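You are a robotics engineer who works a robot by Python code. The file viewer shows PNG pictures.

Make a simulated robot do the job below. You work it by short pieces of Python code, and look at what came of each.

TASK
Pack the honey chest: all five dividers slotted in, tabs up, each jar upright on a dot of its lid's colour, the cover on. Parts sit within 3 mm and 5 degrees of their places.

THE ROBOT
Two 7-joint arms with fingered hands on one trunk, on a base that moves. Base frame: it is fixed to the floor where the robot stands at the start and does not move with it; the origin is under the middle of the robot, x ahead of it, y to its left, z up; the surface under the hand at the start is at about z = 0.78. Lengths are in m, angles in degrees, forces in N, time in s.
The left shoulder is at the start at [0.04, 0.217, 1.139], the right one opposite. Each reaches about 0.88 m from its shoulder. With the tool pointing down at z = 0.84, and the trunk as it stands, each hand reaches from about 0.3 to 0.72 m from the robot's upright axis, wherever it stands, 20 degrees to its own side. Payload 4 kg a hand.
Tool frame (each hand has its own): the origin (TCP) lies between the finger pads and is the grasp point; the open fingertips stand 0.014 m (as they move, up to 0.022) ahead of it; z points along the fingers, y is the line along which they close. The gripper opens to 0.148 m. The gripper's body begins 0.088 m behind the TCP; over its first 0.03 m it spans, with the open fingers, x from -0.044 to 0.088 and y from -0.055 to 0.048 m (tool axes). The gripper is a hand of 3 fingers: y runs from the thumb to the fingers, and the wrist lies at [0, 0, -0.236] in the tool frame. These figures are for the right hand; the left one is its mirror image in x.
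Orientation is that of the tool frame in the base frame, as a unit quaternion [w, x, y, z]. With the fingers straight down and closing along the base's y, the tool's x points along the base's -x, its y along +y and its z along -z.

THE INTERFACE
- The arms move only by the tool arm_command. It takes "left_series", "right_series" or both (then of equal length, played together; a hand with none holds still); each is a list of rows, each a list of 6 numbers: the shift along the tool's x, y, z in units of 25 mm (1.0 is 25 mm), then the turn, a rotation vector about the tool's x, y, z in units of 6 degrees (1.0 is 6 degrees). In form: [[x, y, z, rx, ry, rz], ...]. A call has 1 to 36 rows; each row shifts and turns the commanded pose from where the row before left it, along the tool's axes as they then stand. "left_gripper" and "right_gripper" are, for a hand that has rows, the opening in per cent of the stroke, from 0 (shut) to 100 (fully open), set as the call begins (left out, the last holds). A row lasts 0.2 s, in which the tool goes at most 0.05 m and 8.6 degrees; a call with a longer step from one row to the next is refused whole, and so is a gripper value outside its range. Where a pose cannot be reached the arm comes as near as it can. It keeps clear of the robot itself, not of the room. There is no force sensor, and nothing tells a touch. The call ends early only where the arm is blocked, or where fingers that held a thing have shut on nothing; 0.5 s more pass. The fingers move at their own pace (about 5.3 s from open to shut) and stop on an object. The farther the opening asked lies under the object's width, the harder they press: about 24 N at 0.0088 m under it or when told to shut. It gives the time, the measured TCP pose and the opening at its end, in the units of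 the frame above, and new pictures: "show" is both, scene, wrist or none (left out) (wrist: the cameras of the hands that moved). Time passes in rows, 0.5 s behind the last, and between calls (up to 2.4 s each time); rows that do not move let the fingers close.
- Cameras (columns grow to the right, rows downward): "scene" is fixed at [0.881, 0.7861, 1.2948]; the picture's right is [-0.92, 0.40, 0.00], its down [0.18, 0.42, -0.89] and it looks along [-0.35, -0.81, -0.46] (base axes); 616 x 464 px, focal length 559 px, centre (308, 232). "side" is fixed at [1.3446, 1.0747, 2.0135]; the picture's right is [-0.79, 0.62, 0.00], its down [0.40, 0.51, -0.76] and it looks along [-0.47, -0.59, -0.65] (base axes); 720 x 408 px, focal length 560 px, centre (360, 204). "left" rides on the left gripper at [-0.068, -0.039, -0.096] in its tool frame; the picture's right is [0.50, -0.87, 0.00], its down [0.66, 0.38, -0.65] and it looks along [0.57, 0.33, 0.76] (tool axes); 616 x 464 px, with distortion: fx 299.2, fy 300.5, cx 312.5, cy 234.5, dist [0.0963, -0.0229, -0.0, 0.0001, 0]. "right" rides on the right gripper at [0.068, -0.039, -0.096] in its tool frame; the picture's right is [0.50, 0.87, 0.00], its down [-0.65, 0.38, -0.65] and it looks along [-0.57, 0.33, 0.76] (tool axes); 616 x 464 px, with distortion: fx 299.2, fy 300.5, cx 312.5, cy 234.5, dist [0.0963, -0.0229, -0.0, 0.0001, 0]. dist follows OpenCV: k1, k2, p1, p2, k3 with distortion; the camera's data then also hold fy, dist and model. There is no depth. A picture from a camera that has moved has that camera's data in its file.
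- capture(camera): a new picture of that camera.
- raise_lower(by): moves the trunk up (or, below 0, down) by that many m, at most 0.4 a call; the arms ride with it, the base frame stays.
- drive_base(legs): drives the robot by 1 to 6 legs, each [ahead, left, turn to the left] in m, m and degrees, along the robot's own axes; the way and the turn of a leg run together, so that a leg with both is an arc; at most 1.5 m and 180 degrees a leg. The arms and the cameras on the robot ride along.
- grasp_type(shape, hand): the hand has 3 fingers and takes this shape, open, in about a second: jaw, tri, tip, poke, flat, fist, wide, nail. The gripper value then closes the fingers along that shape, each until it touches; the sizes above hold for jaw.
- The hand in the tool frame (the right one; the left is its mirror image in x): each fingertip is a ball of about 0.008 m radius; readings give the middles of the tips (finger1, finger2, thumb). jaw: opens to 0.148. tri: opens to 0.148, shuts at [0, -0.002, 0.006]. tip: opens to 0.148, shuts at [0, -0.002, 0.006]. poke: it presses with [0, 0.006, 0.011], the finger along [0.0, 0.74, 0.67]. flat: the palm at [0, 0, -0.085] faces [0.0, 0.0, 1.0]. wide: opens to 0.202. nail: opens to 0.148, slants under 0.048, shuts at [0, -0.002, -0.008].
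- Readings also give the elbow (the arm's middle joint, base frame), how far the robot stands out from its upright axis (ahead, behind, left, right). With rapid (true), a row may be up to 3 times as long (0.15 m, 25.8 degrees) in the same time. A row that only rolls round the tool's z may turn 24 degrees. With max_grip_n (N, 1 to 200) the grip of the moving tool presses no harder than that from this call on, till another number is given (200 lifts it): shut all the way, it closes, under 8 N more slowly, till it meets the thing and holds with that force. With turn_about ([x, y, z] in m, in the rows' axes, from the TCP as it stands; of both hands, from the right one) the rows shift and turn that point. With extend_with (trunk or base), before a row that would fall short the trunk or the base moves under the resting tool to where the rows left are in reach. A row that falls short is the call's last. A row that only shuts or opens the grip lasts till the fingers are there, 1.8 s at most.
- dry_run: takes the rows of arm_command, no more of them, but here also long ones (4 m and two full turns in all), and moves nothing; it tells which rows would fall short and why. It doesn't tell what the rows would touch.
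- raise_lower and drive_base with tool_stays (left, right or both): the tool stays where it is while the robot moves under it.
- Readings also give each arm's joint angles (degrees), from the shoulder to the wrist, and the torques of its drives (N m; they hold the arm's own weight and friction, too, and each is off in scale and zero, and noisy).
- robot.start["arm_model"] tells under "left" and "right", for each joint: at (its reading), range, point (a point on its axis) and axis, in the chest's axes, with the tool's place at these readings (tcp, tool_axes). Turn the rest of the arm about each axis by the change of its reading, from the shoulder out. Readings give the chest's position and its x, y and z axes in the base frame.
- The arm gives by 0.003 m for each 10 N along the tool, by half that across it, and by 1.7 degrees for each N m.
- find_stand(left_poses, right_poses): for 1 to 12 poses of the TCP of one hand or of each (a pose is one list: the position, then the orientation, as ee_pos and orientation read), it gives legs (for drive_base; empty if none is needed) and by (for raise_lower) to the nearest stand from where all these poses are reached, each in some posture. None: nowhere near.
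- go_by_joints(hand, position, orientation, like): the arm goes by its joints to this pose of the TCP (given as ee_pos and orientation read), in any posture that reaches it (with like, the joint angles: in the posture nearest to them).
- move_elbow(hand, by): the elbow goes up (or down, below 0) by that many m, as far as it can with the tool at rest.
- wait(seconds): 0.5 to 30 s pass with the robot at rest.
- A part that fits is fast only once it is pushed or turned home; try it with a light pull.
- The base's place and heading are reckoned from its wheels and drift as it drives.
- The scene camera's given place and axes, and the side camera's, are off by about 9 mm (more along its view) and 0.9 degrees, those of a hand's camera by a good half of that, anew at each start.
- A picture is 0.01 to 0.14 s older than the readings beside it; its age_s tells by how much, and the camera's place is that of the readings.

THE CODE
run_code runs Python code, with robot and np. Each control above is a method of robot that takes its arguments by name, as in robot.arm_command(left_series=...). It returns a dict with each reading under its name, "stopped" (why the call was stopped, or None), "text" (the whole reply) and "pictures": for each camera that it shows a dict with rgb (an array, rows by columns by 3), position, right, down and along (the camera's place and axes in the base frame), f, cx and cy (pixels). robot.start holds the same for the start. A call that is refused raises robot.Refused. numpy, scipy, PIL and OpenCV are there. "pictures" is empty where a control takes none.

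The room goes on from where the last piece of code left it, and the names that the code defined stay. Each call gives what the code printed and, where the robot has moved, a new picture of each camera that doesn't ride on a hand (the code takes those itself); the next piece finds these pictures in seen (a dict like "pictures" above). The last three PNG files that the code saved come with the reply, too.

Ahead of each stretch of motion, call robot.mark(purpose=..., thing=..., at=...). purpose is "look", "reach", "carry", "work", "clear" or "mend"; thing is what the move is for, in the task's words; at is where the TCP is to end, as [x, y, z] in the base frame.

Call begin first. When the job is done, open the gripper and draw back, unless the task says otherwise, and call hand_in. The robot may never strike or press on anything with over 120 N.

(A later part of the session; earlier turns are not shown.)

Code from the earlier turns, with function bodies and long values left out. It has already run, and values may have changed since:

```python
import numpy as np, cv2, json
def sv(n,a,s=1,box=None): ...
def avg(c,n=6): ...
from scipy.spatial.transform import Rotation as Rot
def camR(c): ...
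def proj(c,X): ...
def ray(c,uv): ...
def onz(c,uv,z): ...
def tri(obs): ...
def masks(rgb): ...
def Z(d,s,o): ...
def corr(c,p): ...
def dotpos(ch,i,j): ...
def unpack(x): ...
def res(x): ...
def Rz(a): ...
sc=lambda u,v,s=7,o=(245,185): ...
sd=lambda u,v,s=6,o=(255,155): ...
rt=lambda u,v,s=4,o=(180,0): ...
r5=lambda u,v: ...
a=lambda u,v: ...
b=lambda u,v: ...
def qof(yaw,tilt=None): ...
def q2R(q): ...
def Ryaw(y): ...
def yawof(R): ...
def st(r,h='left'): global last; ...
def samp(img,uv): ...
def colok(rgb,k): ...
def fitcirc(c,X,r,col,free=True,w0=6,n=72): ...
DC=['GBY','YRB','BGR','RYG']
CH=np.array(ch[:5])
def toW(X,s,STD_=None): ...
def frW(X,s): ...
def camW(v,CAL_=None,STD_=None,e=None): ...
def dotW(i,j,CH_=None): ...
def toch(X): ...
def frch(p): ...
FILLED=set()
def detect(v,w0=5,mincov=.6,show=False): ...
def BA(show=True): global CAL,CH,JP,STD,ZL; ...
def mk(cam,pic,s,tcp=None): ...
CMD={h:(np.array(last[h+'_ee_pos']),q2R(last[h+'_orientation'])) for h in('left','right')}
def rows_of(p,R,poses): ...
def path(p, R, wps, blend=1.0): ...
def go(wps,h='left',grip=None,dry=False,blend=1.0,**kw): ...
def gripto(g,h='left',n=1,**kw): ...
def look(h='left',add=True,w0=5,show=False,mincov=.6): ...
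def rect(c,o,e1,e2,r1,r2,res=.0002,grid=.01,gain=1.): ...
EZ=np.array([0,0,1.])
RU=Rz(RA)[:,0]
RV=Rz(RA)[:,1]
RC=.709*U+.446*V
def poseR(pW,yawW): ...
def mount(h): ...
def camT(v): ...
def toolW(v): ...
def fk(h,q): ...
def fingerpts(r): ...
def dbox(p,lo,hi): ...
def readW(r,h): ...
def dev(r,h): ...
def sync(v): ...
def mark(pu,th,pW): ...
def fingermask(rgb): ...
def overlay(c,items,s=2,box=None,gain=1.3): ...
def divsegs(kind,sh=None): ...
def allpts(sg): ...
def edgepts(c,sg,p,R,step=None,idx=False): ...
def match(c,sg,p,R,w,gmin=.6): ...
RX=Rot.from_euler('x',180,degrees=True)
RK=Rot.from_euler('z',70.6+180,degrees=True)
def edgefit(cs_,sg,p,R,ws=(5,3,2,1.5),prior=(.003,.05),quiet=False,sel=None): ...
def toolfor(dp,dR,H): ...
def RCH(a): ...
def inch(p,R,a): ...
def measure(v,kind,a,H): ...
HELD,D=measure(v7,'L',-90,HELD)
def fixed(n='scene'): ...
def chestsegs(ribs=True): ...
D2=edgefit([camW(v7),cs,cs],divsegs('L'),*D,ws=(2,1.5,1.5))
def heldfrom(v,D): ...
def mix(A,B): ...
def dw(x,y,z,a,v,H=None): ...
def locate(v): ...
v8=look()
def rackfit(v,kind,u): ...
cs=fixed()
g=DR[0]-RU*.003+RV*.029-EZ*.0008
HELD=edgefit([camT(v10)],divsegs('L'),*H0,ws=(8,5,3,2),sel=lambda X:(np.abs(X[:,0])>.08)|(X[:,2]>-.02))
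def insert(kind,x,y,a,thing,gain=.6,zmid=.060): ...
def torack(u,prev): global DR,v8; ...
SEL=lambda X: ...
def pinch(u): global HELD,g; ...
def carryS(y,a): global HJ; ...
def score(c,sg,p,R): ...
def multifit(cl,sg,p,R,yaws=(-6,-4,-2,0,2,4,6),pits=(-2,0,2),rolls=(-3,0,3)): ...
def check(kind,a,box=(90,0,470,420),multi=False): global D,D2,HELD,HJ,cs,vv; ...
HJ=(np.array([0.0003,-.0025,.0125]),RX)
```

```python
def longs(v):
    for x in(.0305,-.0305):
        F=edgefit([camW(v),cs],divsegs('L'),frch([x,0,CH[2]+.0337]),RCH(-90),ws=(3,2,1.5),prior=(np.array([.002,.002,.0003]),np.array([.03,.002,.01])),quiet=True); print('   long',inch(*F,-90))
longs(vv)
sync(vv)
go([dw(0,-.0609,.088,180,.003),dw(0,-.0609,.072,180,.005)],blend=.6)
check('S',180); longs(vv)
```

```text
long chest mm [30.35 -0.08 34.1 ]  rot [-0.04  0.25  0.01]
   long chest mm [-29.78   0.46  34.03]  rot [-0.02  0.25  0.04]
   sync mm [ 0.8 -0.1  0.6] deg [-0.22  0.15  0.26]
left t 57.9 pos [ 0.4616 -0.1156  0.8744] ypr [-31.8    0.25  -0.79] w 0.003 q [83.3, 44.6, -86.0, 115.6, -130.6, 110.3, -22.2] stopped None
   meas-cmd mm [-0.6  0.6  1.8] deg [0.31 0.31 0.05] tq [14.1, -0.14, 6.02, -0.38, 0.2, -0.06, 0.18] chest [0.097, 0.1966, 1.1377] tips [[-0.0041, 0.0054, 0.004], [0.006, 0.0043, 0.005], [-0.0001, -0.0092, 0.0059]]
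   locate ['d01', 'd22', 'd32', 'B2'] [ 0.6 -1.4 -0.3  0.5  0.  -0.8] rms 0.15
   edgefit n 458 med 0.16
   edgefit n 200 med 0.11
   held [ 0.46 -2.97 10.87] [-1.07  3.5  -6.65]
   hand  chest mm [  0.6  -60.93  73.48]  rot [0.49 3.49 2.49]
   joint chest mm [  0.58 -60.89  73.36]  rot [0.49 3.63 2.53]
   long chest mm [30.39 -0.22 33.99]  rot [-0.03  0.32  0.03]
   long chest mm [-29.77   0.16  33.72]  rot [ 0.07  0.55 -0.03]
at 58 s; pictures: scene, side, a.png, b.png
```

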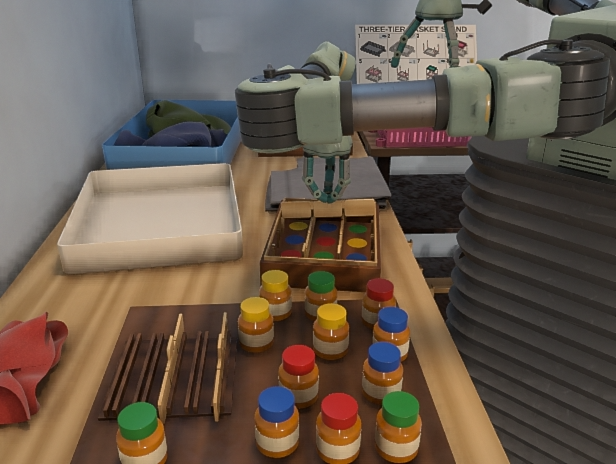

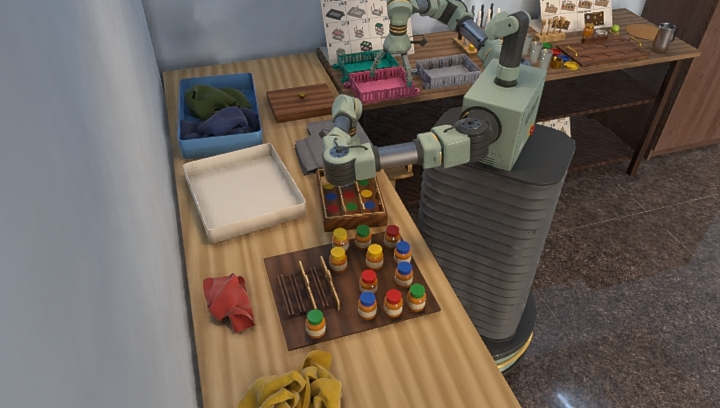

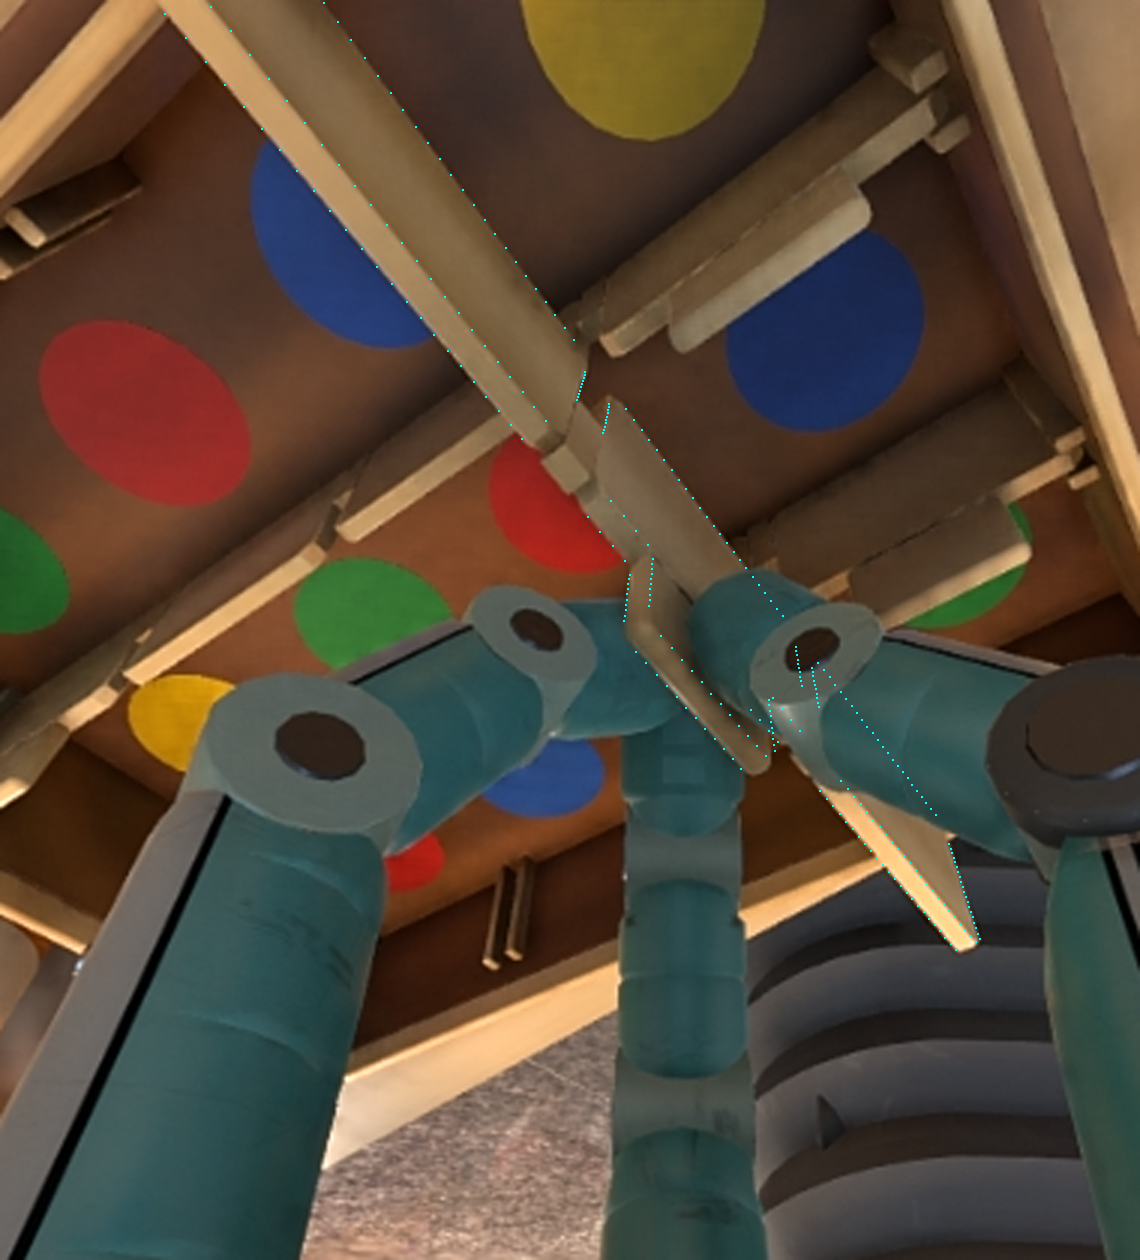

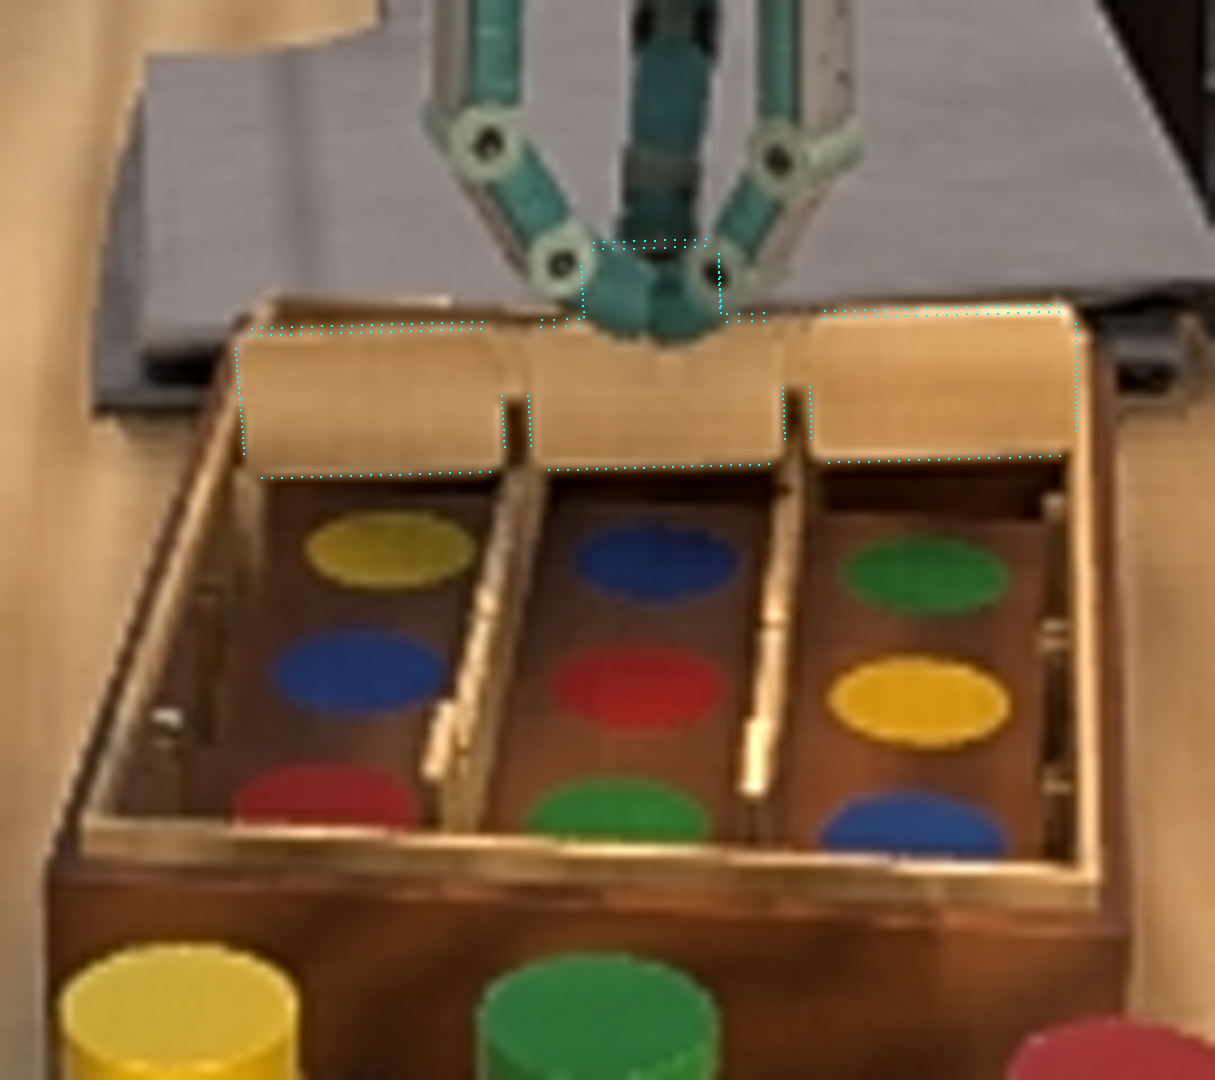

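```python
def chestmoved():
    c=fixed(); o=[]
    for i in range(4):
        for j in range(3):
            if (i,j) in FILLED: continue
            f=fitcirc(c,dotW(i,j),.019,DC[i][j],w0=3)
            if f and f['cov']>.8: o.append((i,j,np.round((f['X']-dotW(i,j))[:2]*1000,1)))
    print(o)
chestmoved()
p,R=CMD['left']; mark('mend','short divider',p+EZ*.013)
dR=RCH(0)*Rot.from_rotvec(np.radians([0,-2.5,-1.5]))*RCH(0).inv()
go([(p+EZ*.005,R,.004),(p+EZ*.013,dR*R,.004)],blend=.6)
check('S',180)
```

```text
[(0, 0, array([-0.6,  0.2])), (1, 0, array([-0.1, -0.2])), (1, 1, array([-0.2, -0.3])), (1, 2, array([-0. , -0.4]))]
left t 59.5 pos [ 0.4608 -0.1166  0.8861] ypr [-33.5   -2.17  -0.06] w 0.003 q [85.6, 43.9, -87.0, 117.6, -131.9, 112.0, -22.0] stopped None
   meas-cmd mm [-1.4 -0.4  0.5] deg [ 0.78  0.06 -0.11] tq [16.66, -0.53, 7.3, -0.93, -0.28, -0.17, 0.25] chest [0.0969, 0.1965, 1.1377] tips [[-0.0008, 0.0064, 0.0035], [0.0083, 0.0018, 0.0058], [-0.0001, -0.0092, 0.0059]]
   locate ['d01', 'd21', 'd22', 'd32', 'Y3'] [ 0.5 -0.9 -1.   1.8  0.2 -1. ] rms 0.32
   edgefit n 344 med 0.24
   edgefit n 89 med 0.49
   held [-1.36 -3.42 11.69] [-3.79  4.19 -6.63]
   hand  chest mm [  1.69 -62.11  84.01]  rot [2.49 3.78 1.51]
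   joint chest mm [  1.14 -62.03  84.66]  rot [3.52 1.74 0.94]
at 60 s; pictures: scene, side, a.png, b.png
```

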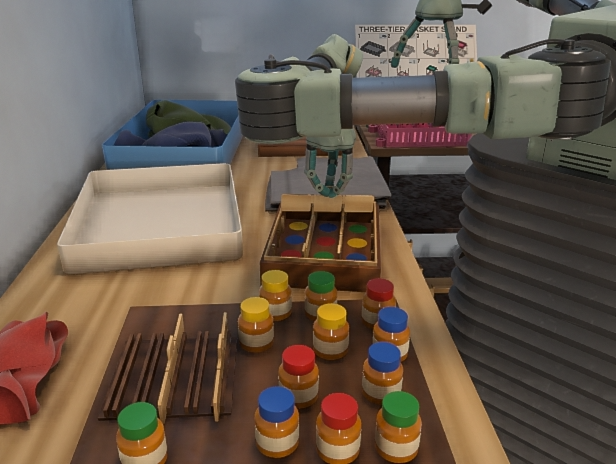

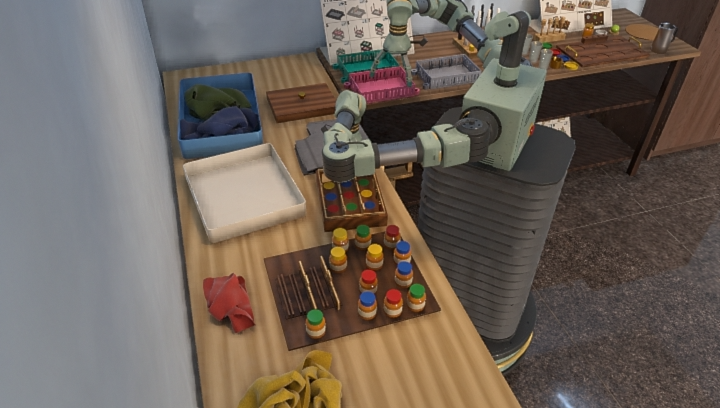

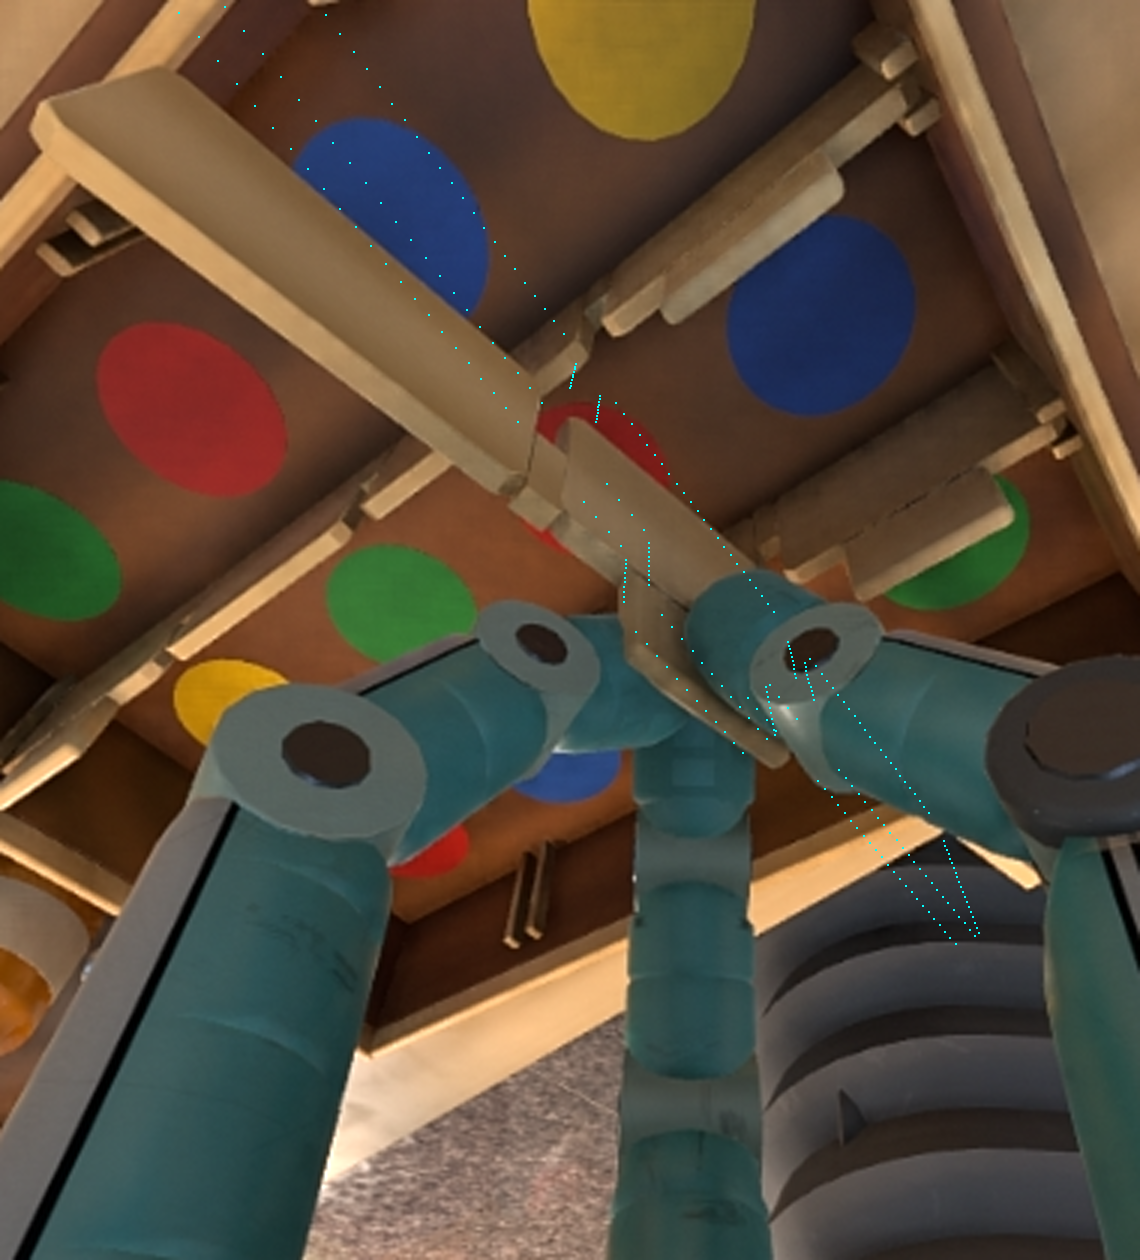

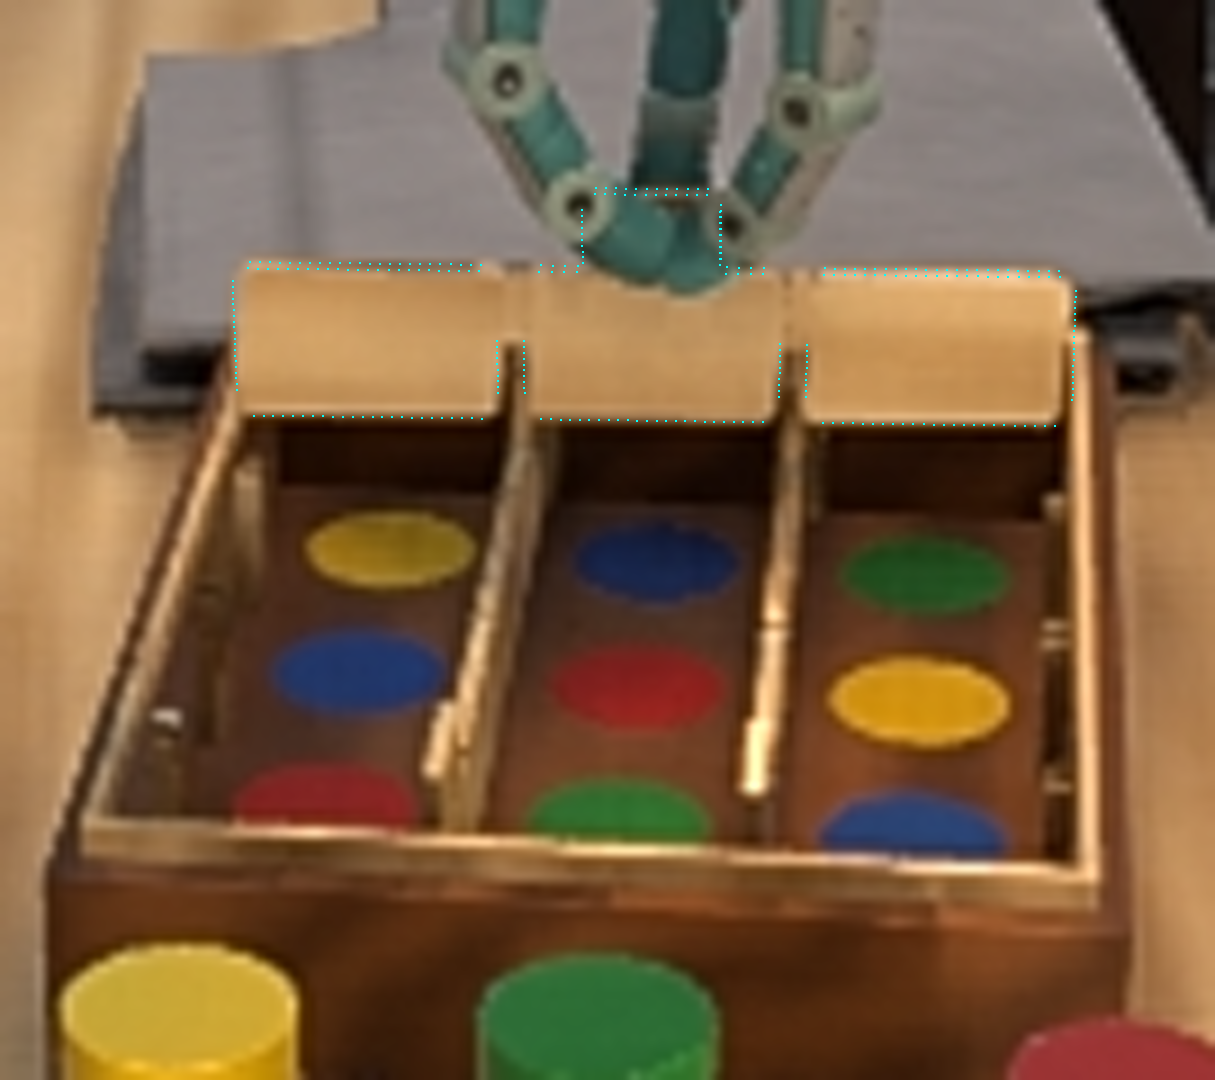

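```python
va=vv
for k in range(2):
    v=va if k==0 else look(add=False)
    F=multifit([camT(v)],divsegs('S'),[0,-.003,.011],RX,yaws=(12,15,18,21,24,27),pits=(-6,-3,0,3,6),rolls=(-6,-2,2,6)); print(F[0]*1000,np.degrees((F[1]*RX).as_rotvec()))
print(np.abs(v['pic']['rgb']-va['pic']['rgb']).mean())
HJ=F; check('S',180)
```

```text
scores [139, 139, 139, 139, 139, 139]
[ 0.7292 -2.6456 11.012 ] [ -2.7497  -0.3807 -17.6344]
   scores [139, 139, 139, 139, 139, 139]
[ 0.6864 -2.6759 10.947 ] [ -2.7472  -0.3167 -17.6754]
0.9525034053590088
   locate ['d01', 'd21', 'd22', 'd32', 'Y3'] [ 0.5 -0.9 -1.   1.8  0.2 -1. ] rms 0.32
   edgefit n 445 med 0.17
   edgefit n 170 med 0.1
   held [ 0.79 -2.59 11.18] [ -2.77  -0.54 -17.57]
   hand  chest mm [ -0.84 -61.08  85.35]  rot [ 2.04 -2.65 11.97]
   joint chest mm [ -0.93 -60.97  85.08]  rot [ 2.05 -2.88 11.86]
at 60 s; pictures: a.png, b.png
```

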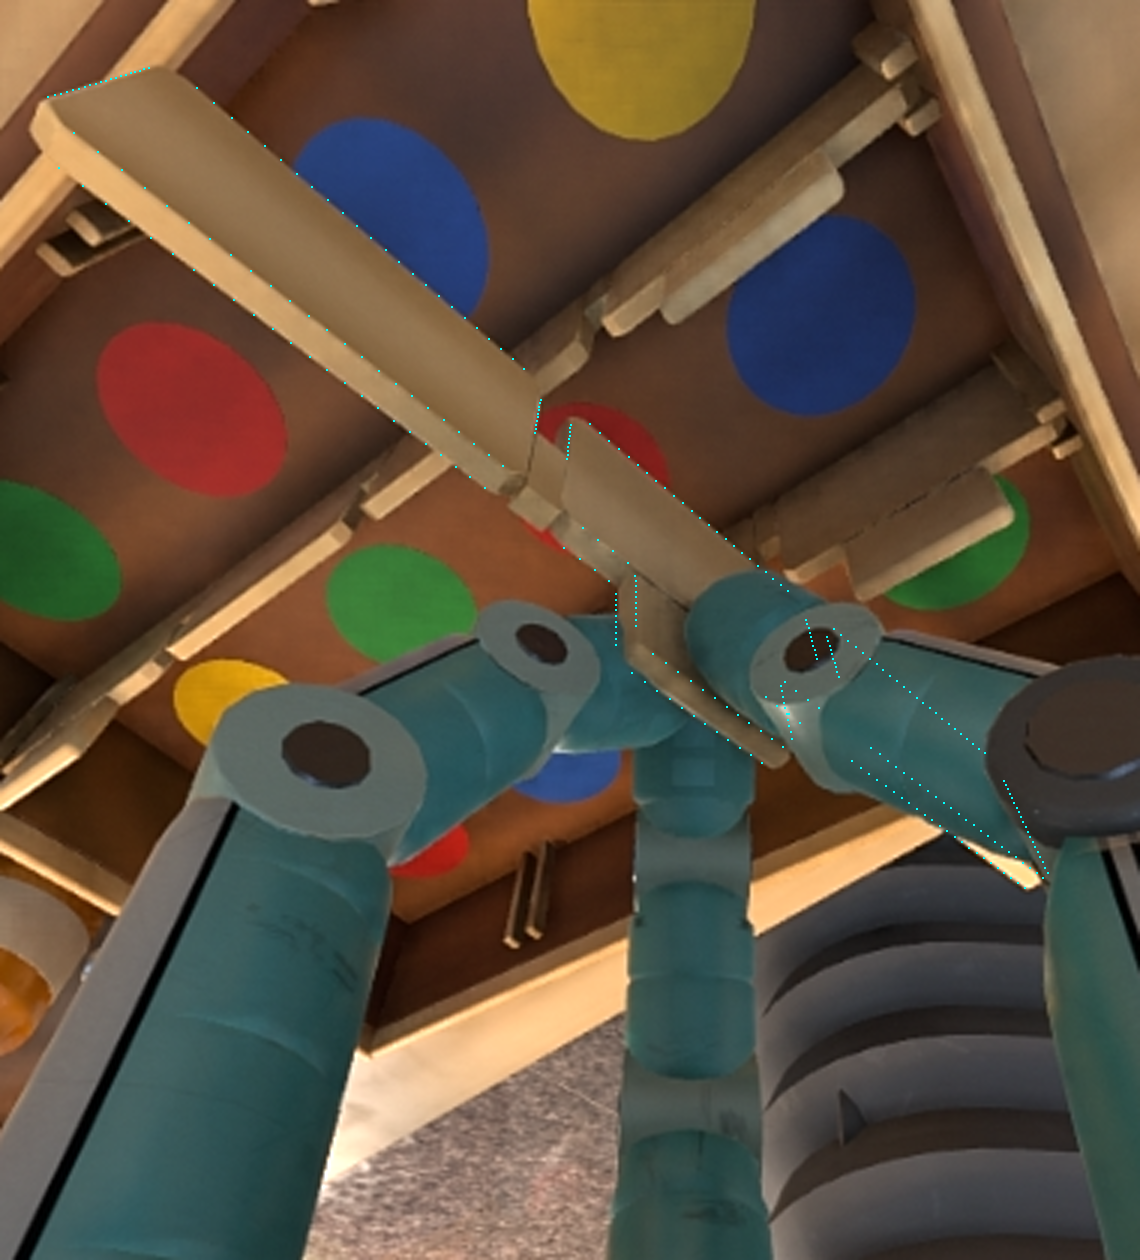

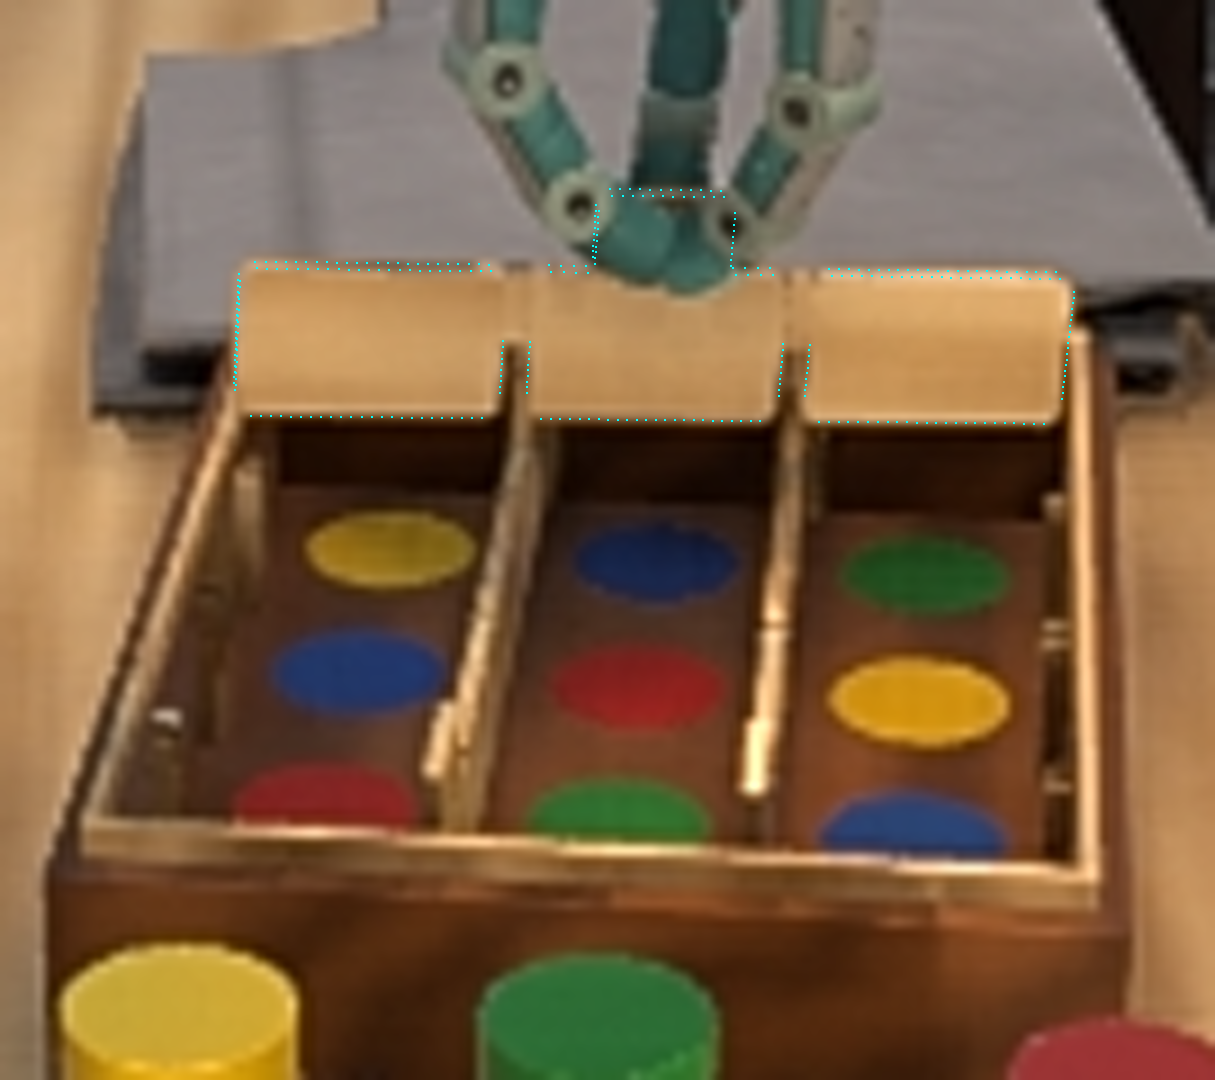

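```python
sync(vv); p,R=CMD['left']
mark('mend','short divider',dw(0,-.0609,.086,180,0)[0])
go([(p+EZ*.002,R,.003),dw(.0002,-.0609,.086,180,.001)],blend=1)
check('S',180,multi=True)
```

```text
sync mm [-0.4 -0.1 -0.2] deg [ 0.58  0.05 -0.13]
left t 61.4 pos [ 0.4634 -0.1159  0.8872] ypr [-45.17  -0.47  -2.91] w 0.0026 q [85.5, 46.0, -86.6, 116.7, -127.7, 107.4, -34.5] stopped None
   meas-cmd mm [-0.4  1.2  1.1] deg [-0.45 -0.28  0.19] tq [15.36, 0.34, 7.36, -0.7, -0.26, -0.17, 0.27] chest [0.097, 0.1966, 1.1377] tips [[0.002, 0.0064, 0.001], [0.009, 0.0013, 0.0055], [-0.0001, -0.0092, 0.0059]]
   locate ['d01', 'd12', 'd22', 'd30', 'd32'] [ 1.8 -1.5  0.2  0.3 -0.8 -1.1] rms 0.2
   scores [216, 216, 216, 215, 215, 215]
   edgefit n 97 med 0.43
   held [-0.71 -2.25 11.97] [ -5.18   4.95 -16.3 ]
   hand  chest mm [  2.62 -62.34  86.85]  rot [ 2.69  5.05 -0.68]
   joint chest mm [  2.21 -61.15  85.16]  rot [ 2.92  4.54 -1.29]
at 61 s; pictures: scene, side, a.png, b.png
```

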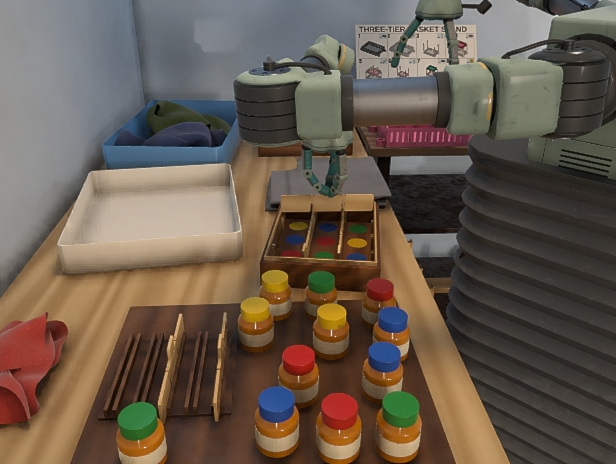

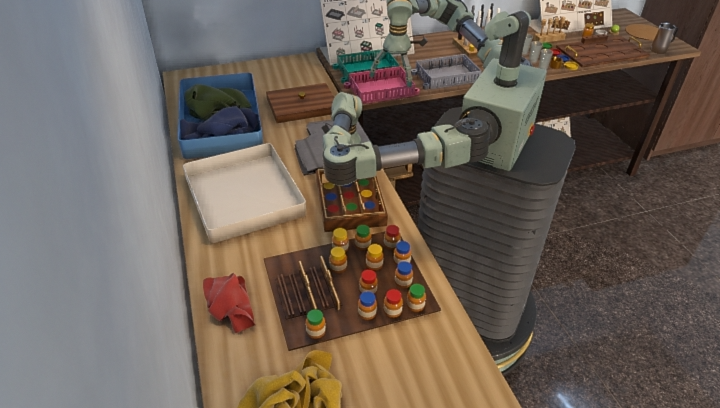

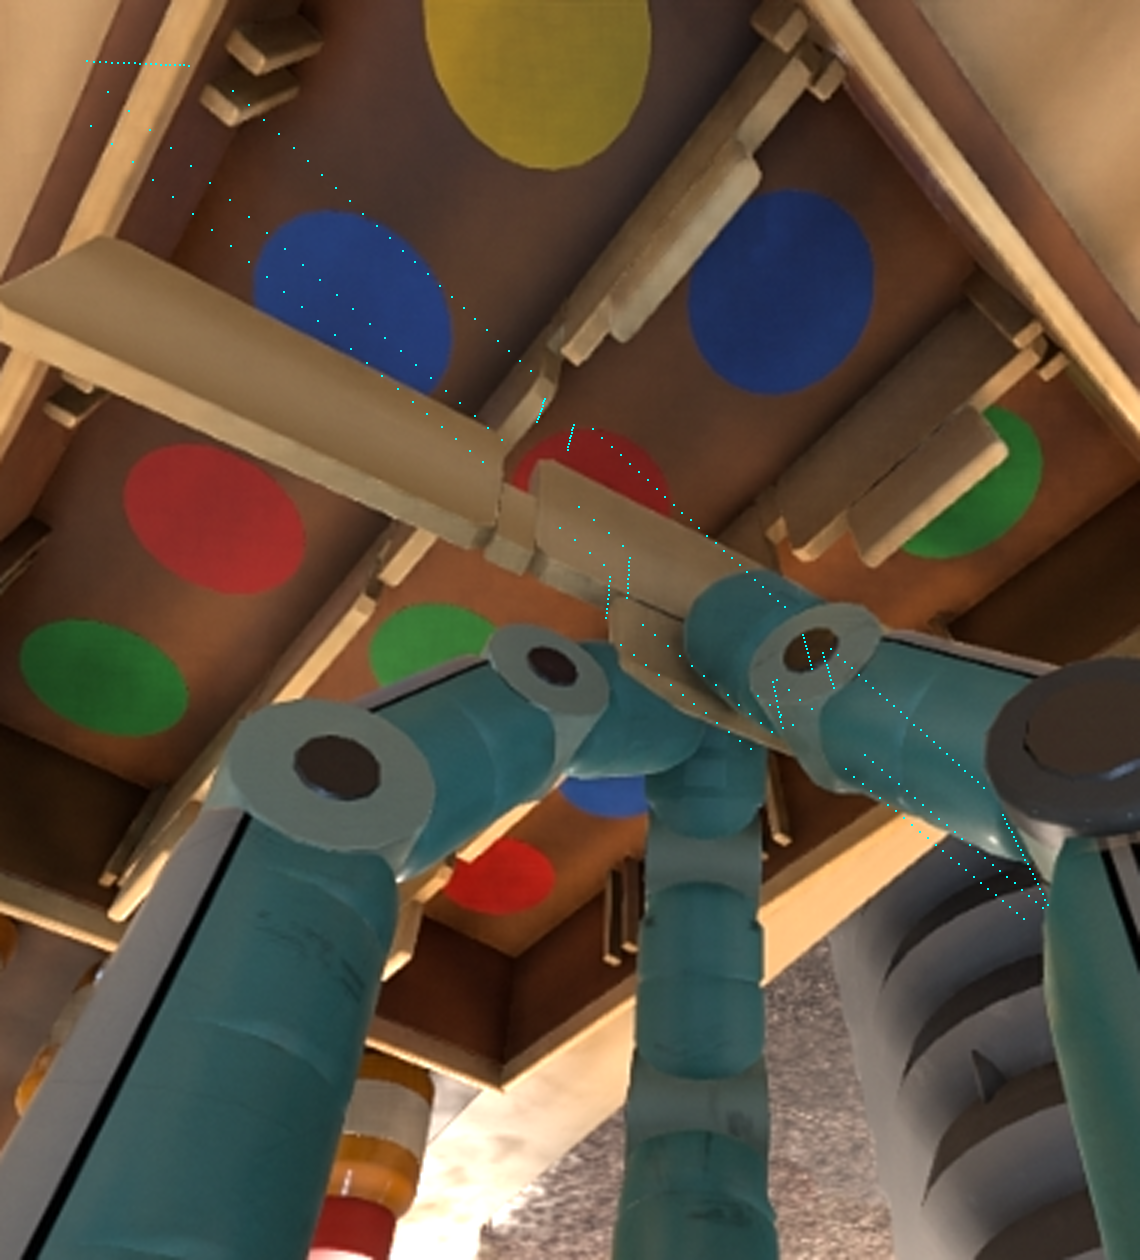

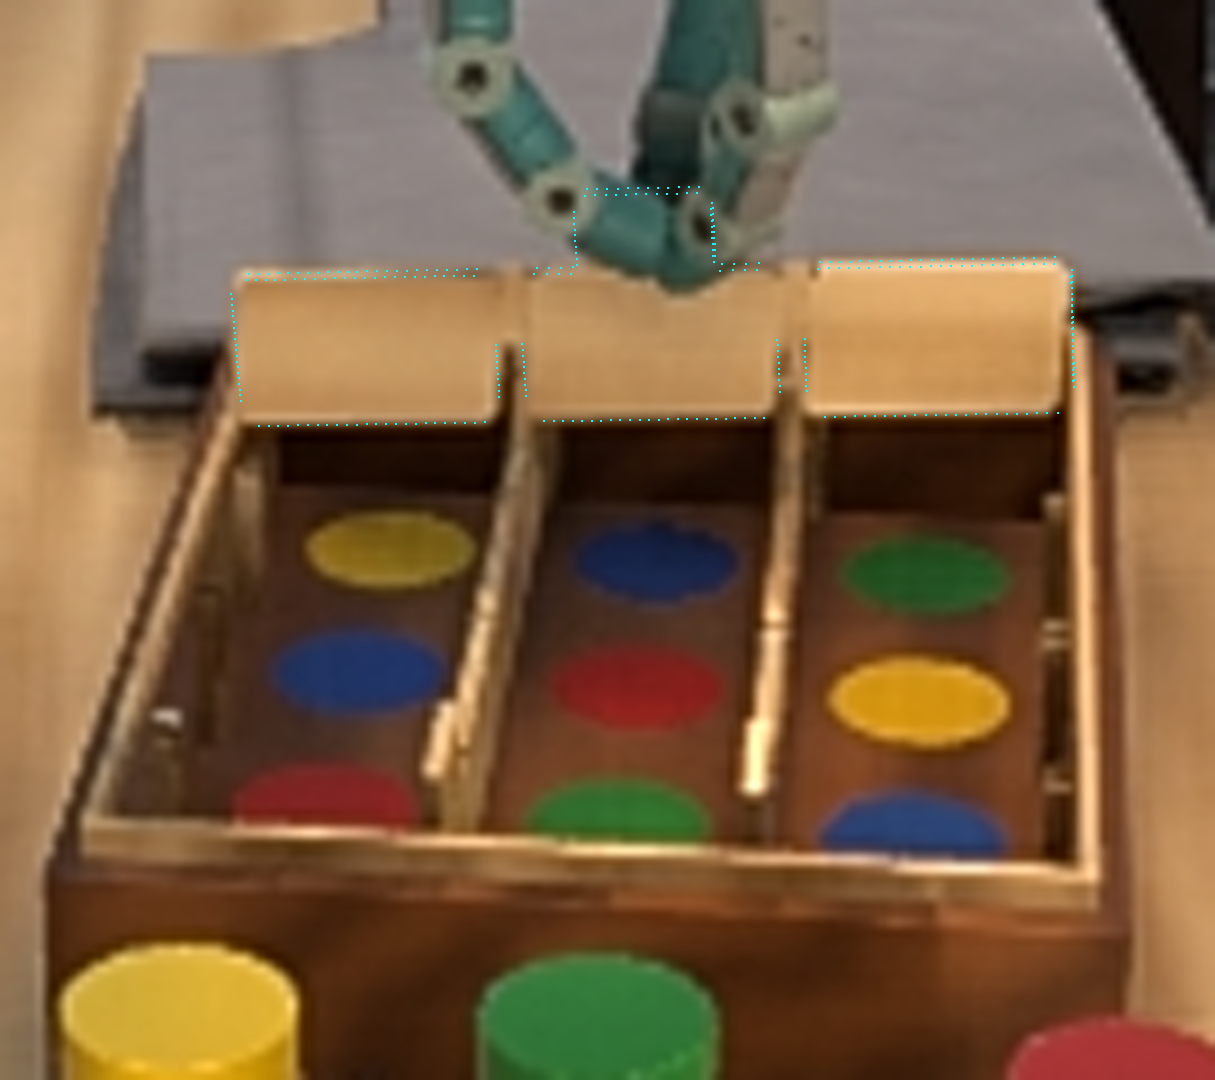

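```python
F=multifit([camT(vv)],divsegs('S'),[0.001,-.003,.011],RX,yaws=(24,27,30,33,36),pits=(-3,0,3),rolls=(-9,-6,-2,2)); print(F[0]*1000,np.degrees((F[1]*RX).as_rotvec()))
p,R=CMD['left']; mark('mend','short divider',p+EZ*.004)
go([(p+EZ*.004,R,.004)],blend=.5,max_grip_n=6)
def wide(yaws=range(-6,42,3)):
    v=look(add=False); F=multifit([camT(v)],divsegs('S'),[0.001,-.003,.011],RX,yaws=yaws,pits=(-3,0,3),rolls=(-8,-4,0,4)); print(F[0]*1000,np.degrees((F[1]*RX).as_rotvec())); return F
HJ=wide(); check('S',180,box=(50,0,470,420))
```

```text
scores [132, 132, 132, 132, 132, 132]
[ 1.4992 -2.2375 10.7056] [ -6.4687  -0.9741 -30.1758]
left t 62.6 pos [ 0.4642 -0.116   0.8918] ypr [-45.06  -0.42  -2.81] w 0.0021 q [86.1, 46.2, -86.5, 116.7, -127.3, 107.9, -34.8] stopped None
   meas-cmd mm [0.4 1.1 1.7] deg [-0.35 -0.32  0.29] tq [16.33, -0.75, 7.12, -1.17, -0.18, -0.07, 0.19] chest [0.097, 0.1966, 1.1377] tips [[-0.0008, 0.0066, 0.0023], [0.0091, 0.003, 0.0067], [0.0001, -0.01, 0.0065]]
   scores [123, 122, 122, 122, 122, 121]
[ 1.5603 -2.2686 12.0389] [ -5.3018   1.3871 -24.5803]
   locate ['d01', 'd22', 'd30', 'd32', 'R2'] [ 2.2 -0.7 -1.1 -0.4 -0.2 -0.5] rms 0.28
   edgefit n 423 med 0.18
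   edgefit n 162 med 0.13
   held [ 1.45 -2.15 12.14] [ -5.2    1.6  -24.68]
   hand  chest mm [  0.68 -59.31  89.26]  rot [2.54 1.17 7.14]
   joint chest mm [  0.83 -59.25  89.19]  rot [2.49 1.42 7.25]
at 63 s; pictures: scene, side, a.png, b.png
```

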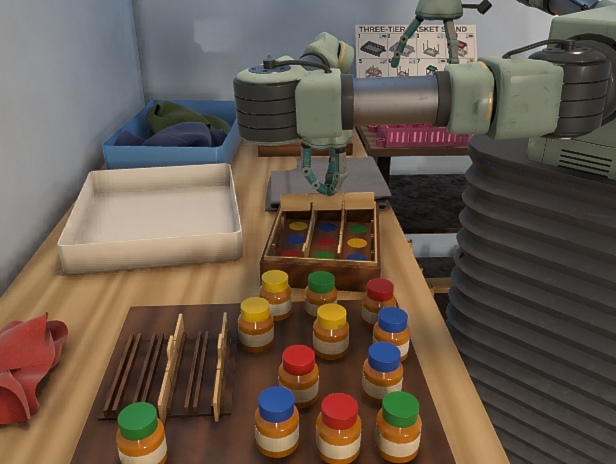

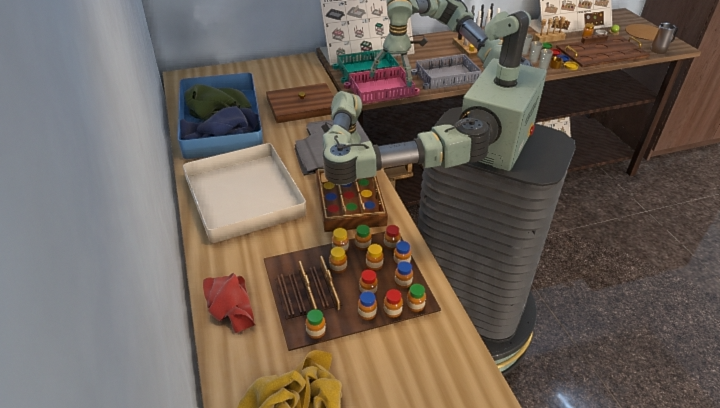

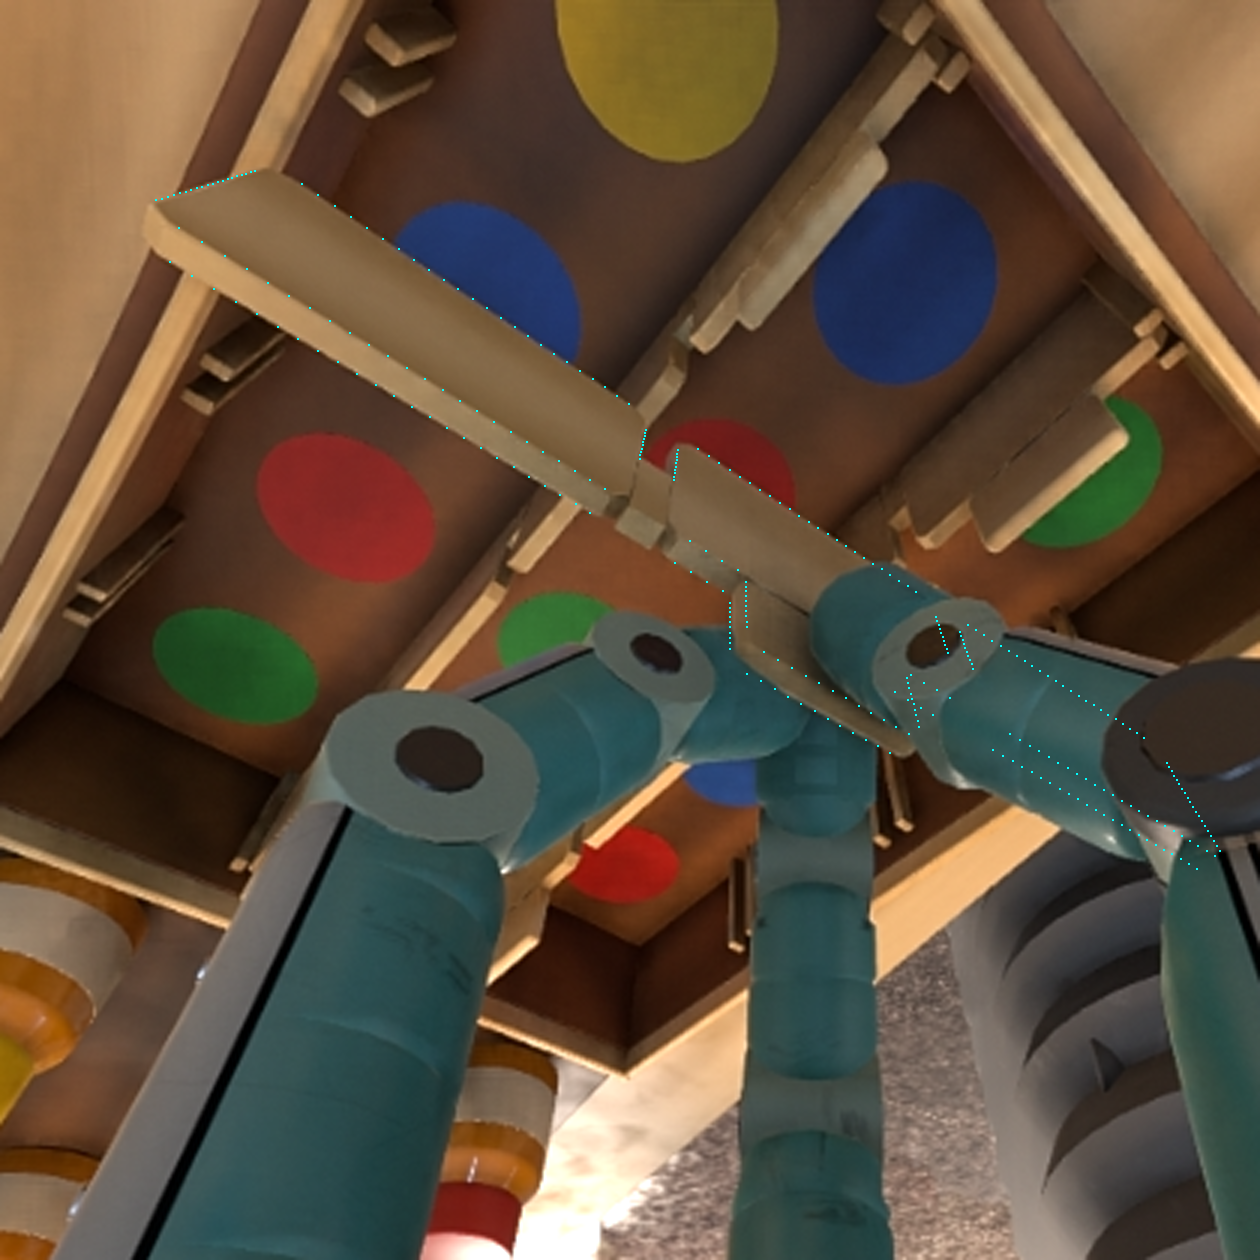

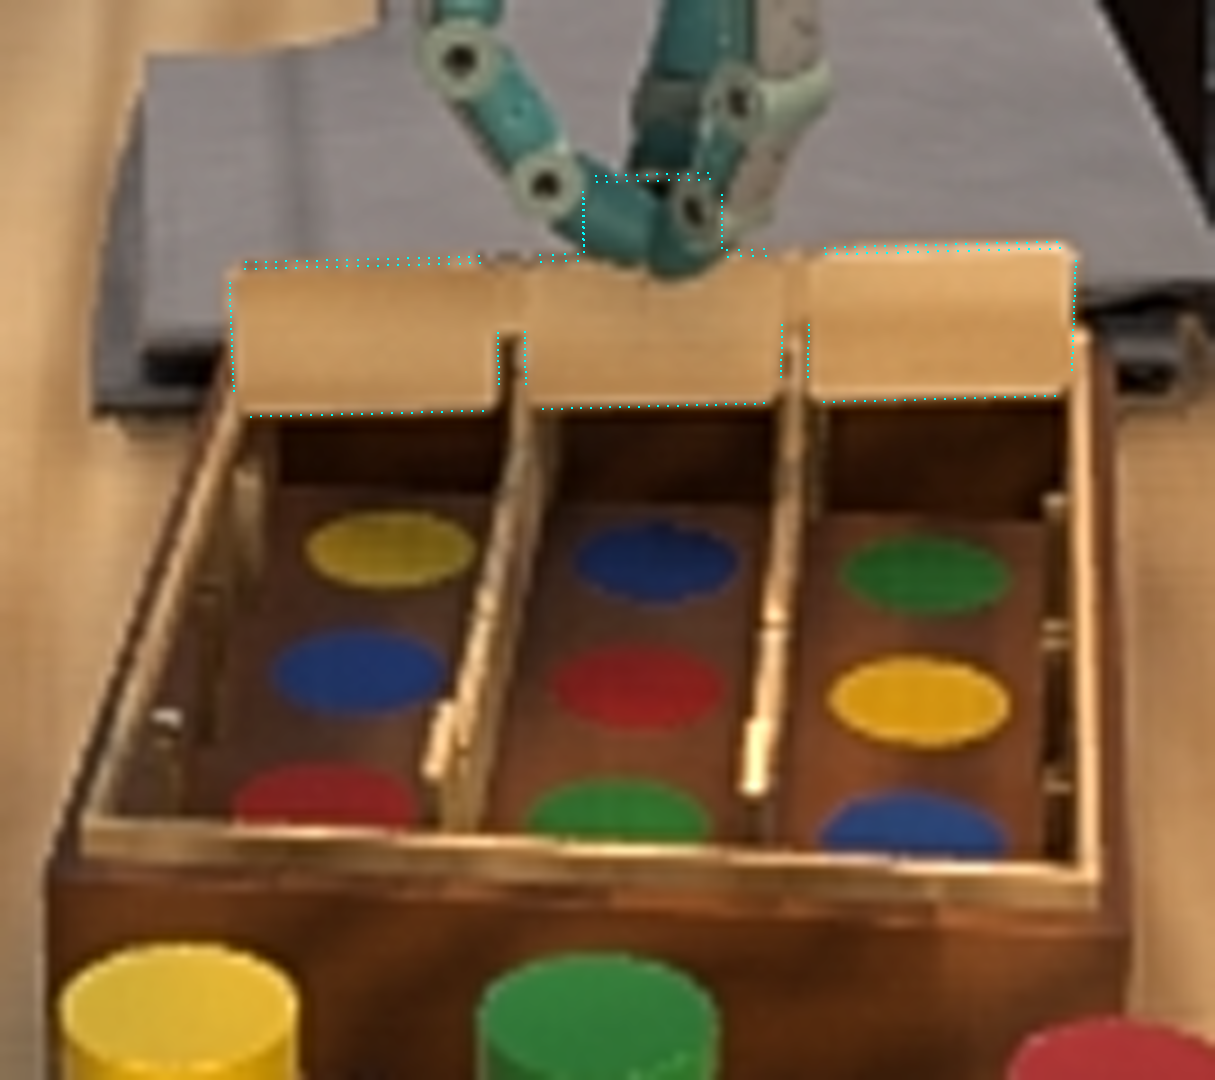

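```python
CMD['left']=mix(CMD['left'],mix(toolW(vv),toolW(vv)))
go([dw(.0002,-.0609,.086,180,.002)],blend=.8)
HJ=wide(range(12,39,3)); check('S',180,box=(50,0,470,420))
```

```text
left t 64.1 pos [ 0.4634 -0.116   0.8887] ypr [-52.4   -2.84  -4.73] w 0.0021 q [85.6, 47.6, -86.7, 118.9, -127.9, 104.5, -39.6] stopped None
   meas-cmd mm [-0.7  1.6  1.6] deg [-0.19 -0.15 -0.07] tq [15.23, 0.5, 7.38, -0.67, -0.37, -0.27, 0.24] chest [0.097, 0.1966, 1.1377] tips [[-0.0019, 0.0069, 0.0037], [0.0074, 0.0042, 0.0062], [-0.0004, -0.01, 0.0078]]
   scores [153, 153, 153, 153, 153, 153]
[ 1.0578 -2.6341 11.8377] [ -3.9093   3.156  -16.2613]
   locate ['d01', 'd02', 'd22', 'd30'] [ 0.7 -0.5 -0.2  0.1  0.3 -1.3] rms 0.22
   edgefit n 466 med 0.16
   edgefit n 187 med 0.11
   held [ 1.34 -2.36 12.55] [ -3.88   2.79 -16.1 ]
   hand  chest mm [  0.24 -61.25  86.03]  rot [-1.04  0.66 -8.83]
   joint chest mm [  0.33 -61.3   86.1 ]  rot [-1.04  0.87 -8.75]
at 64 s; pictures: scene, side, a.png, b.png
```

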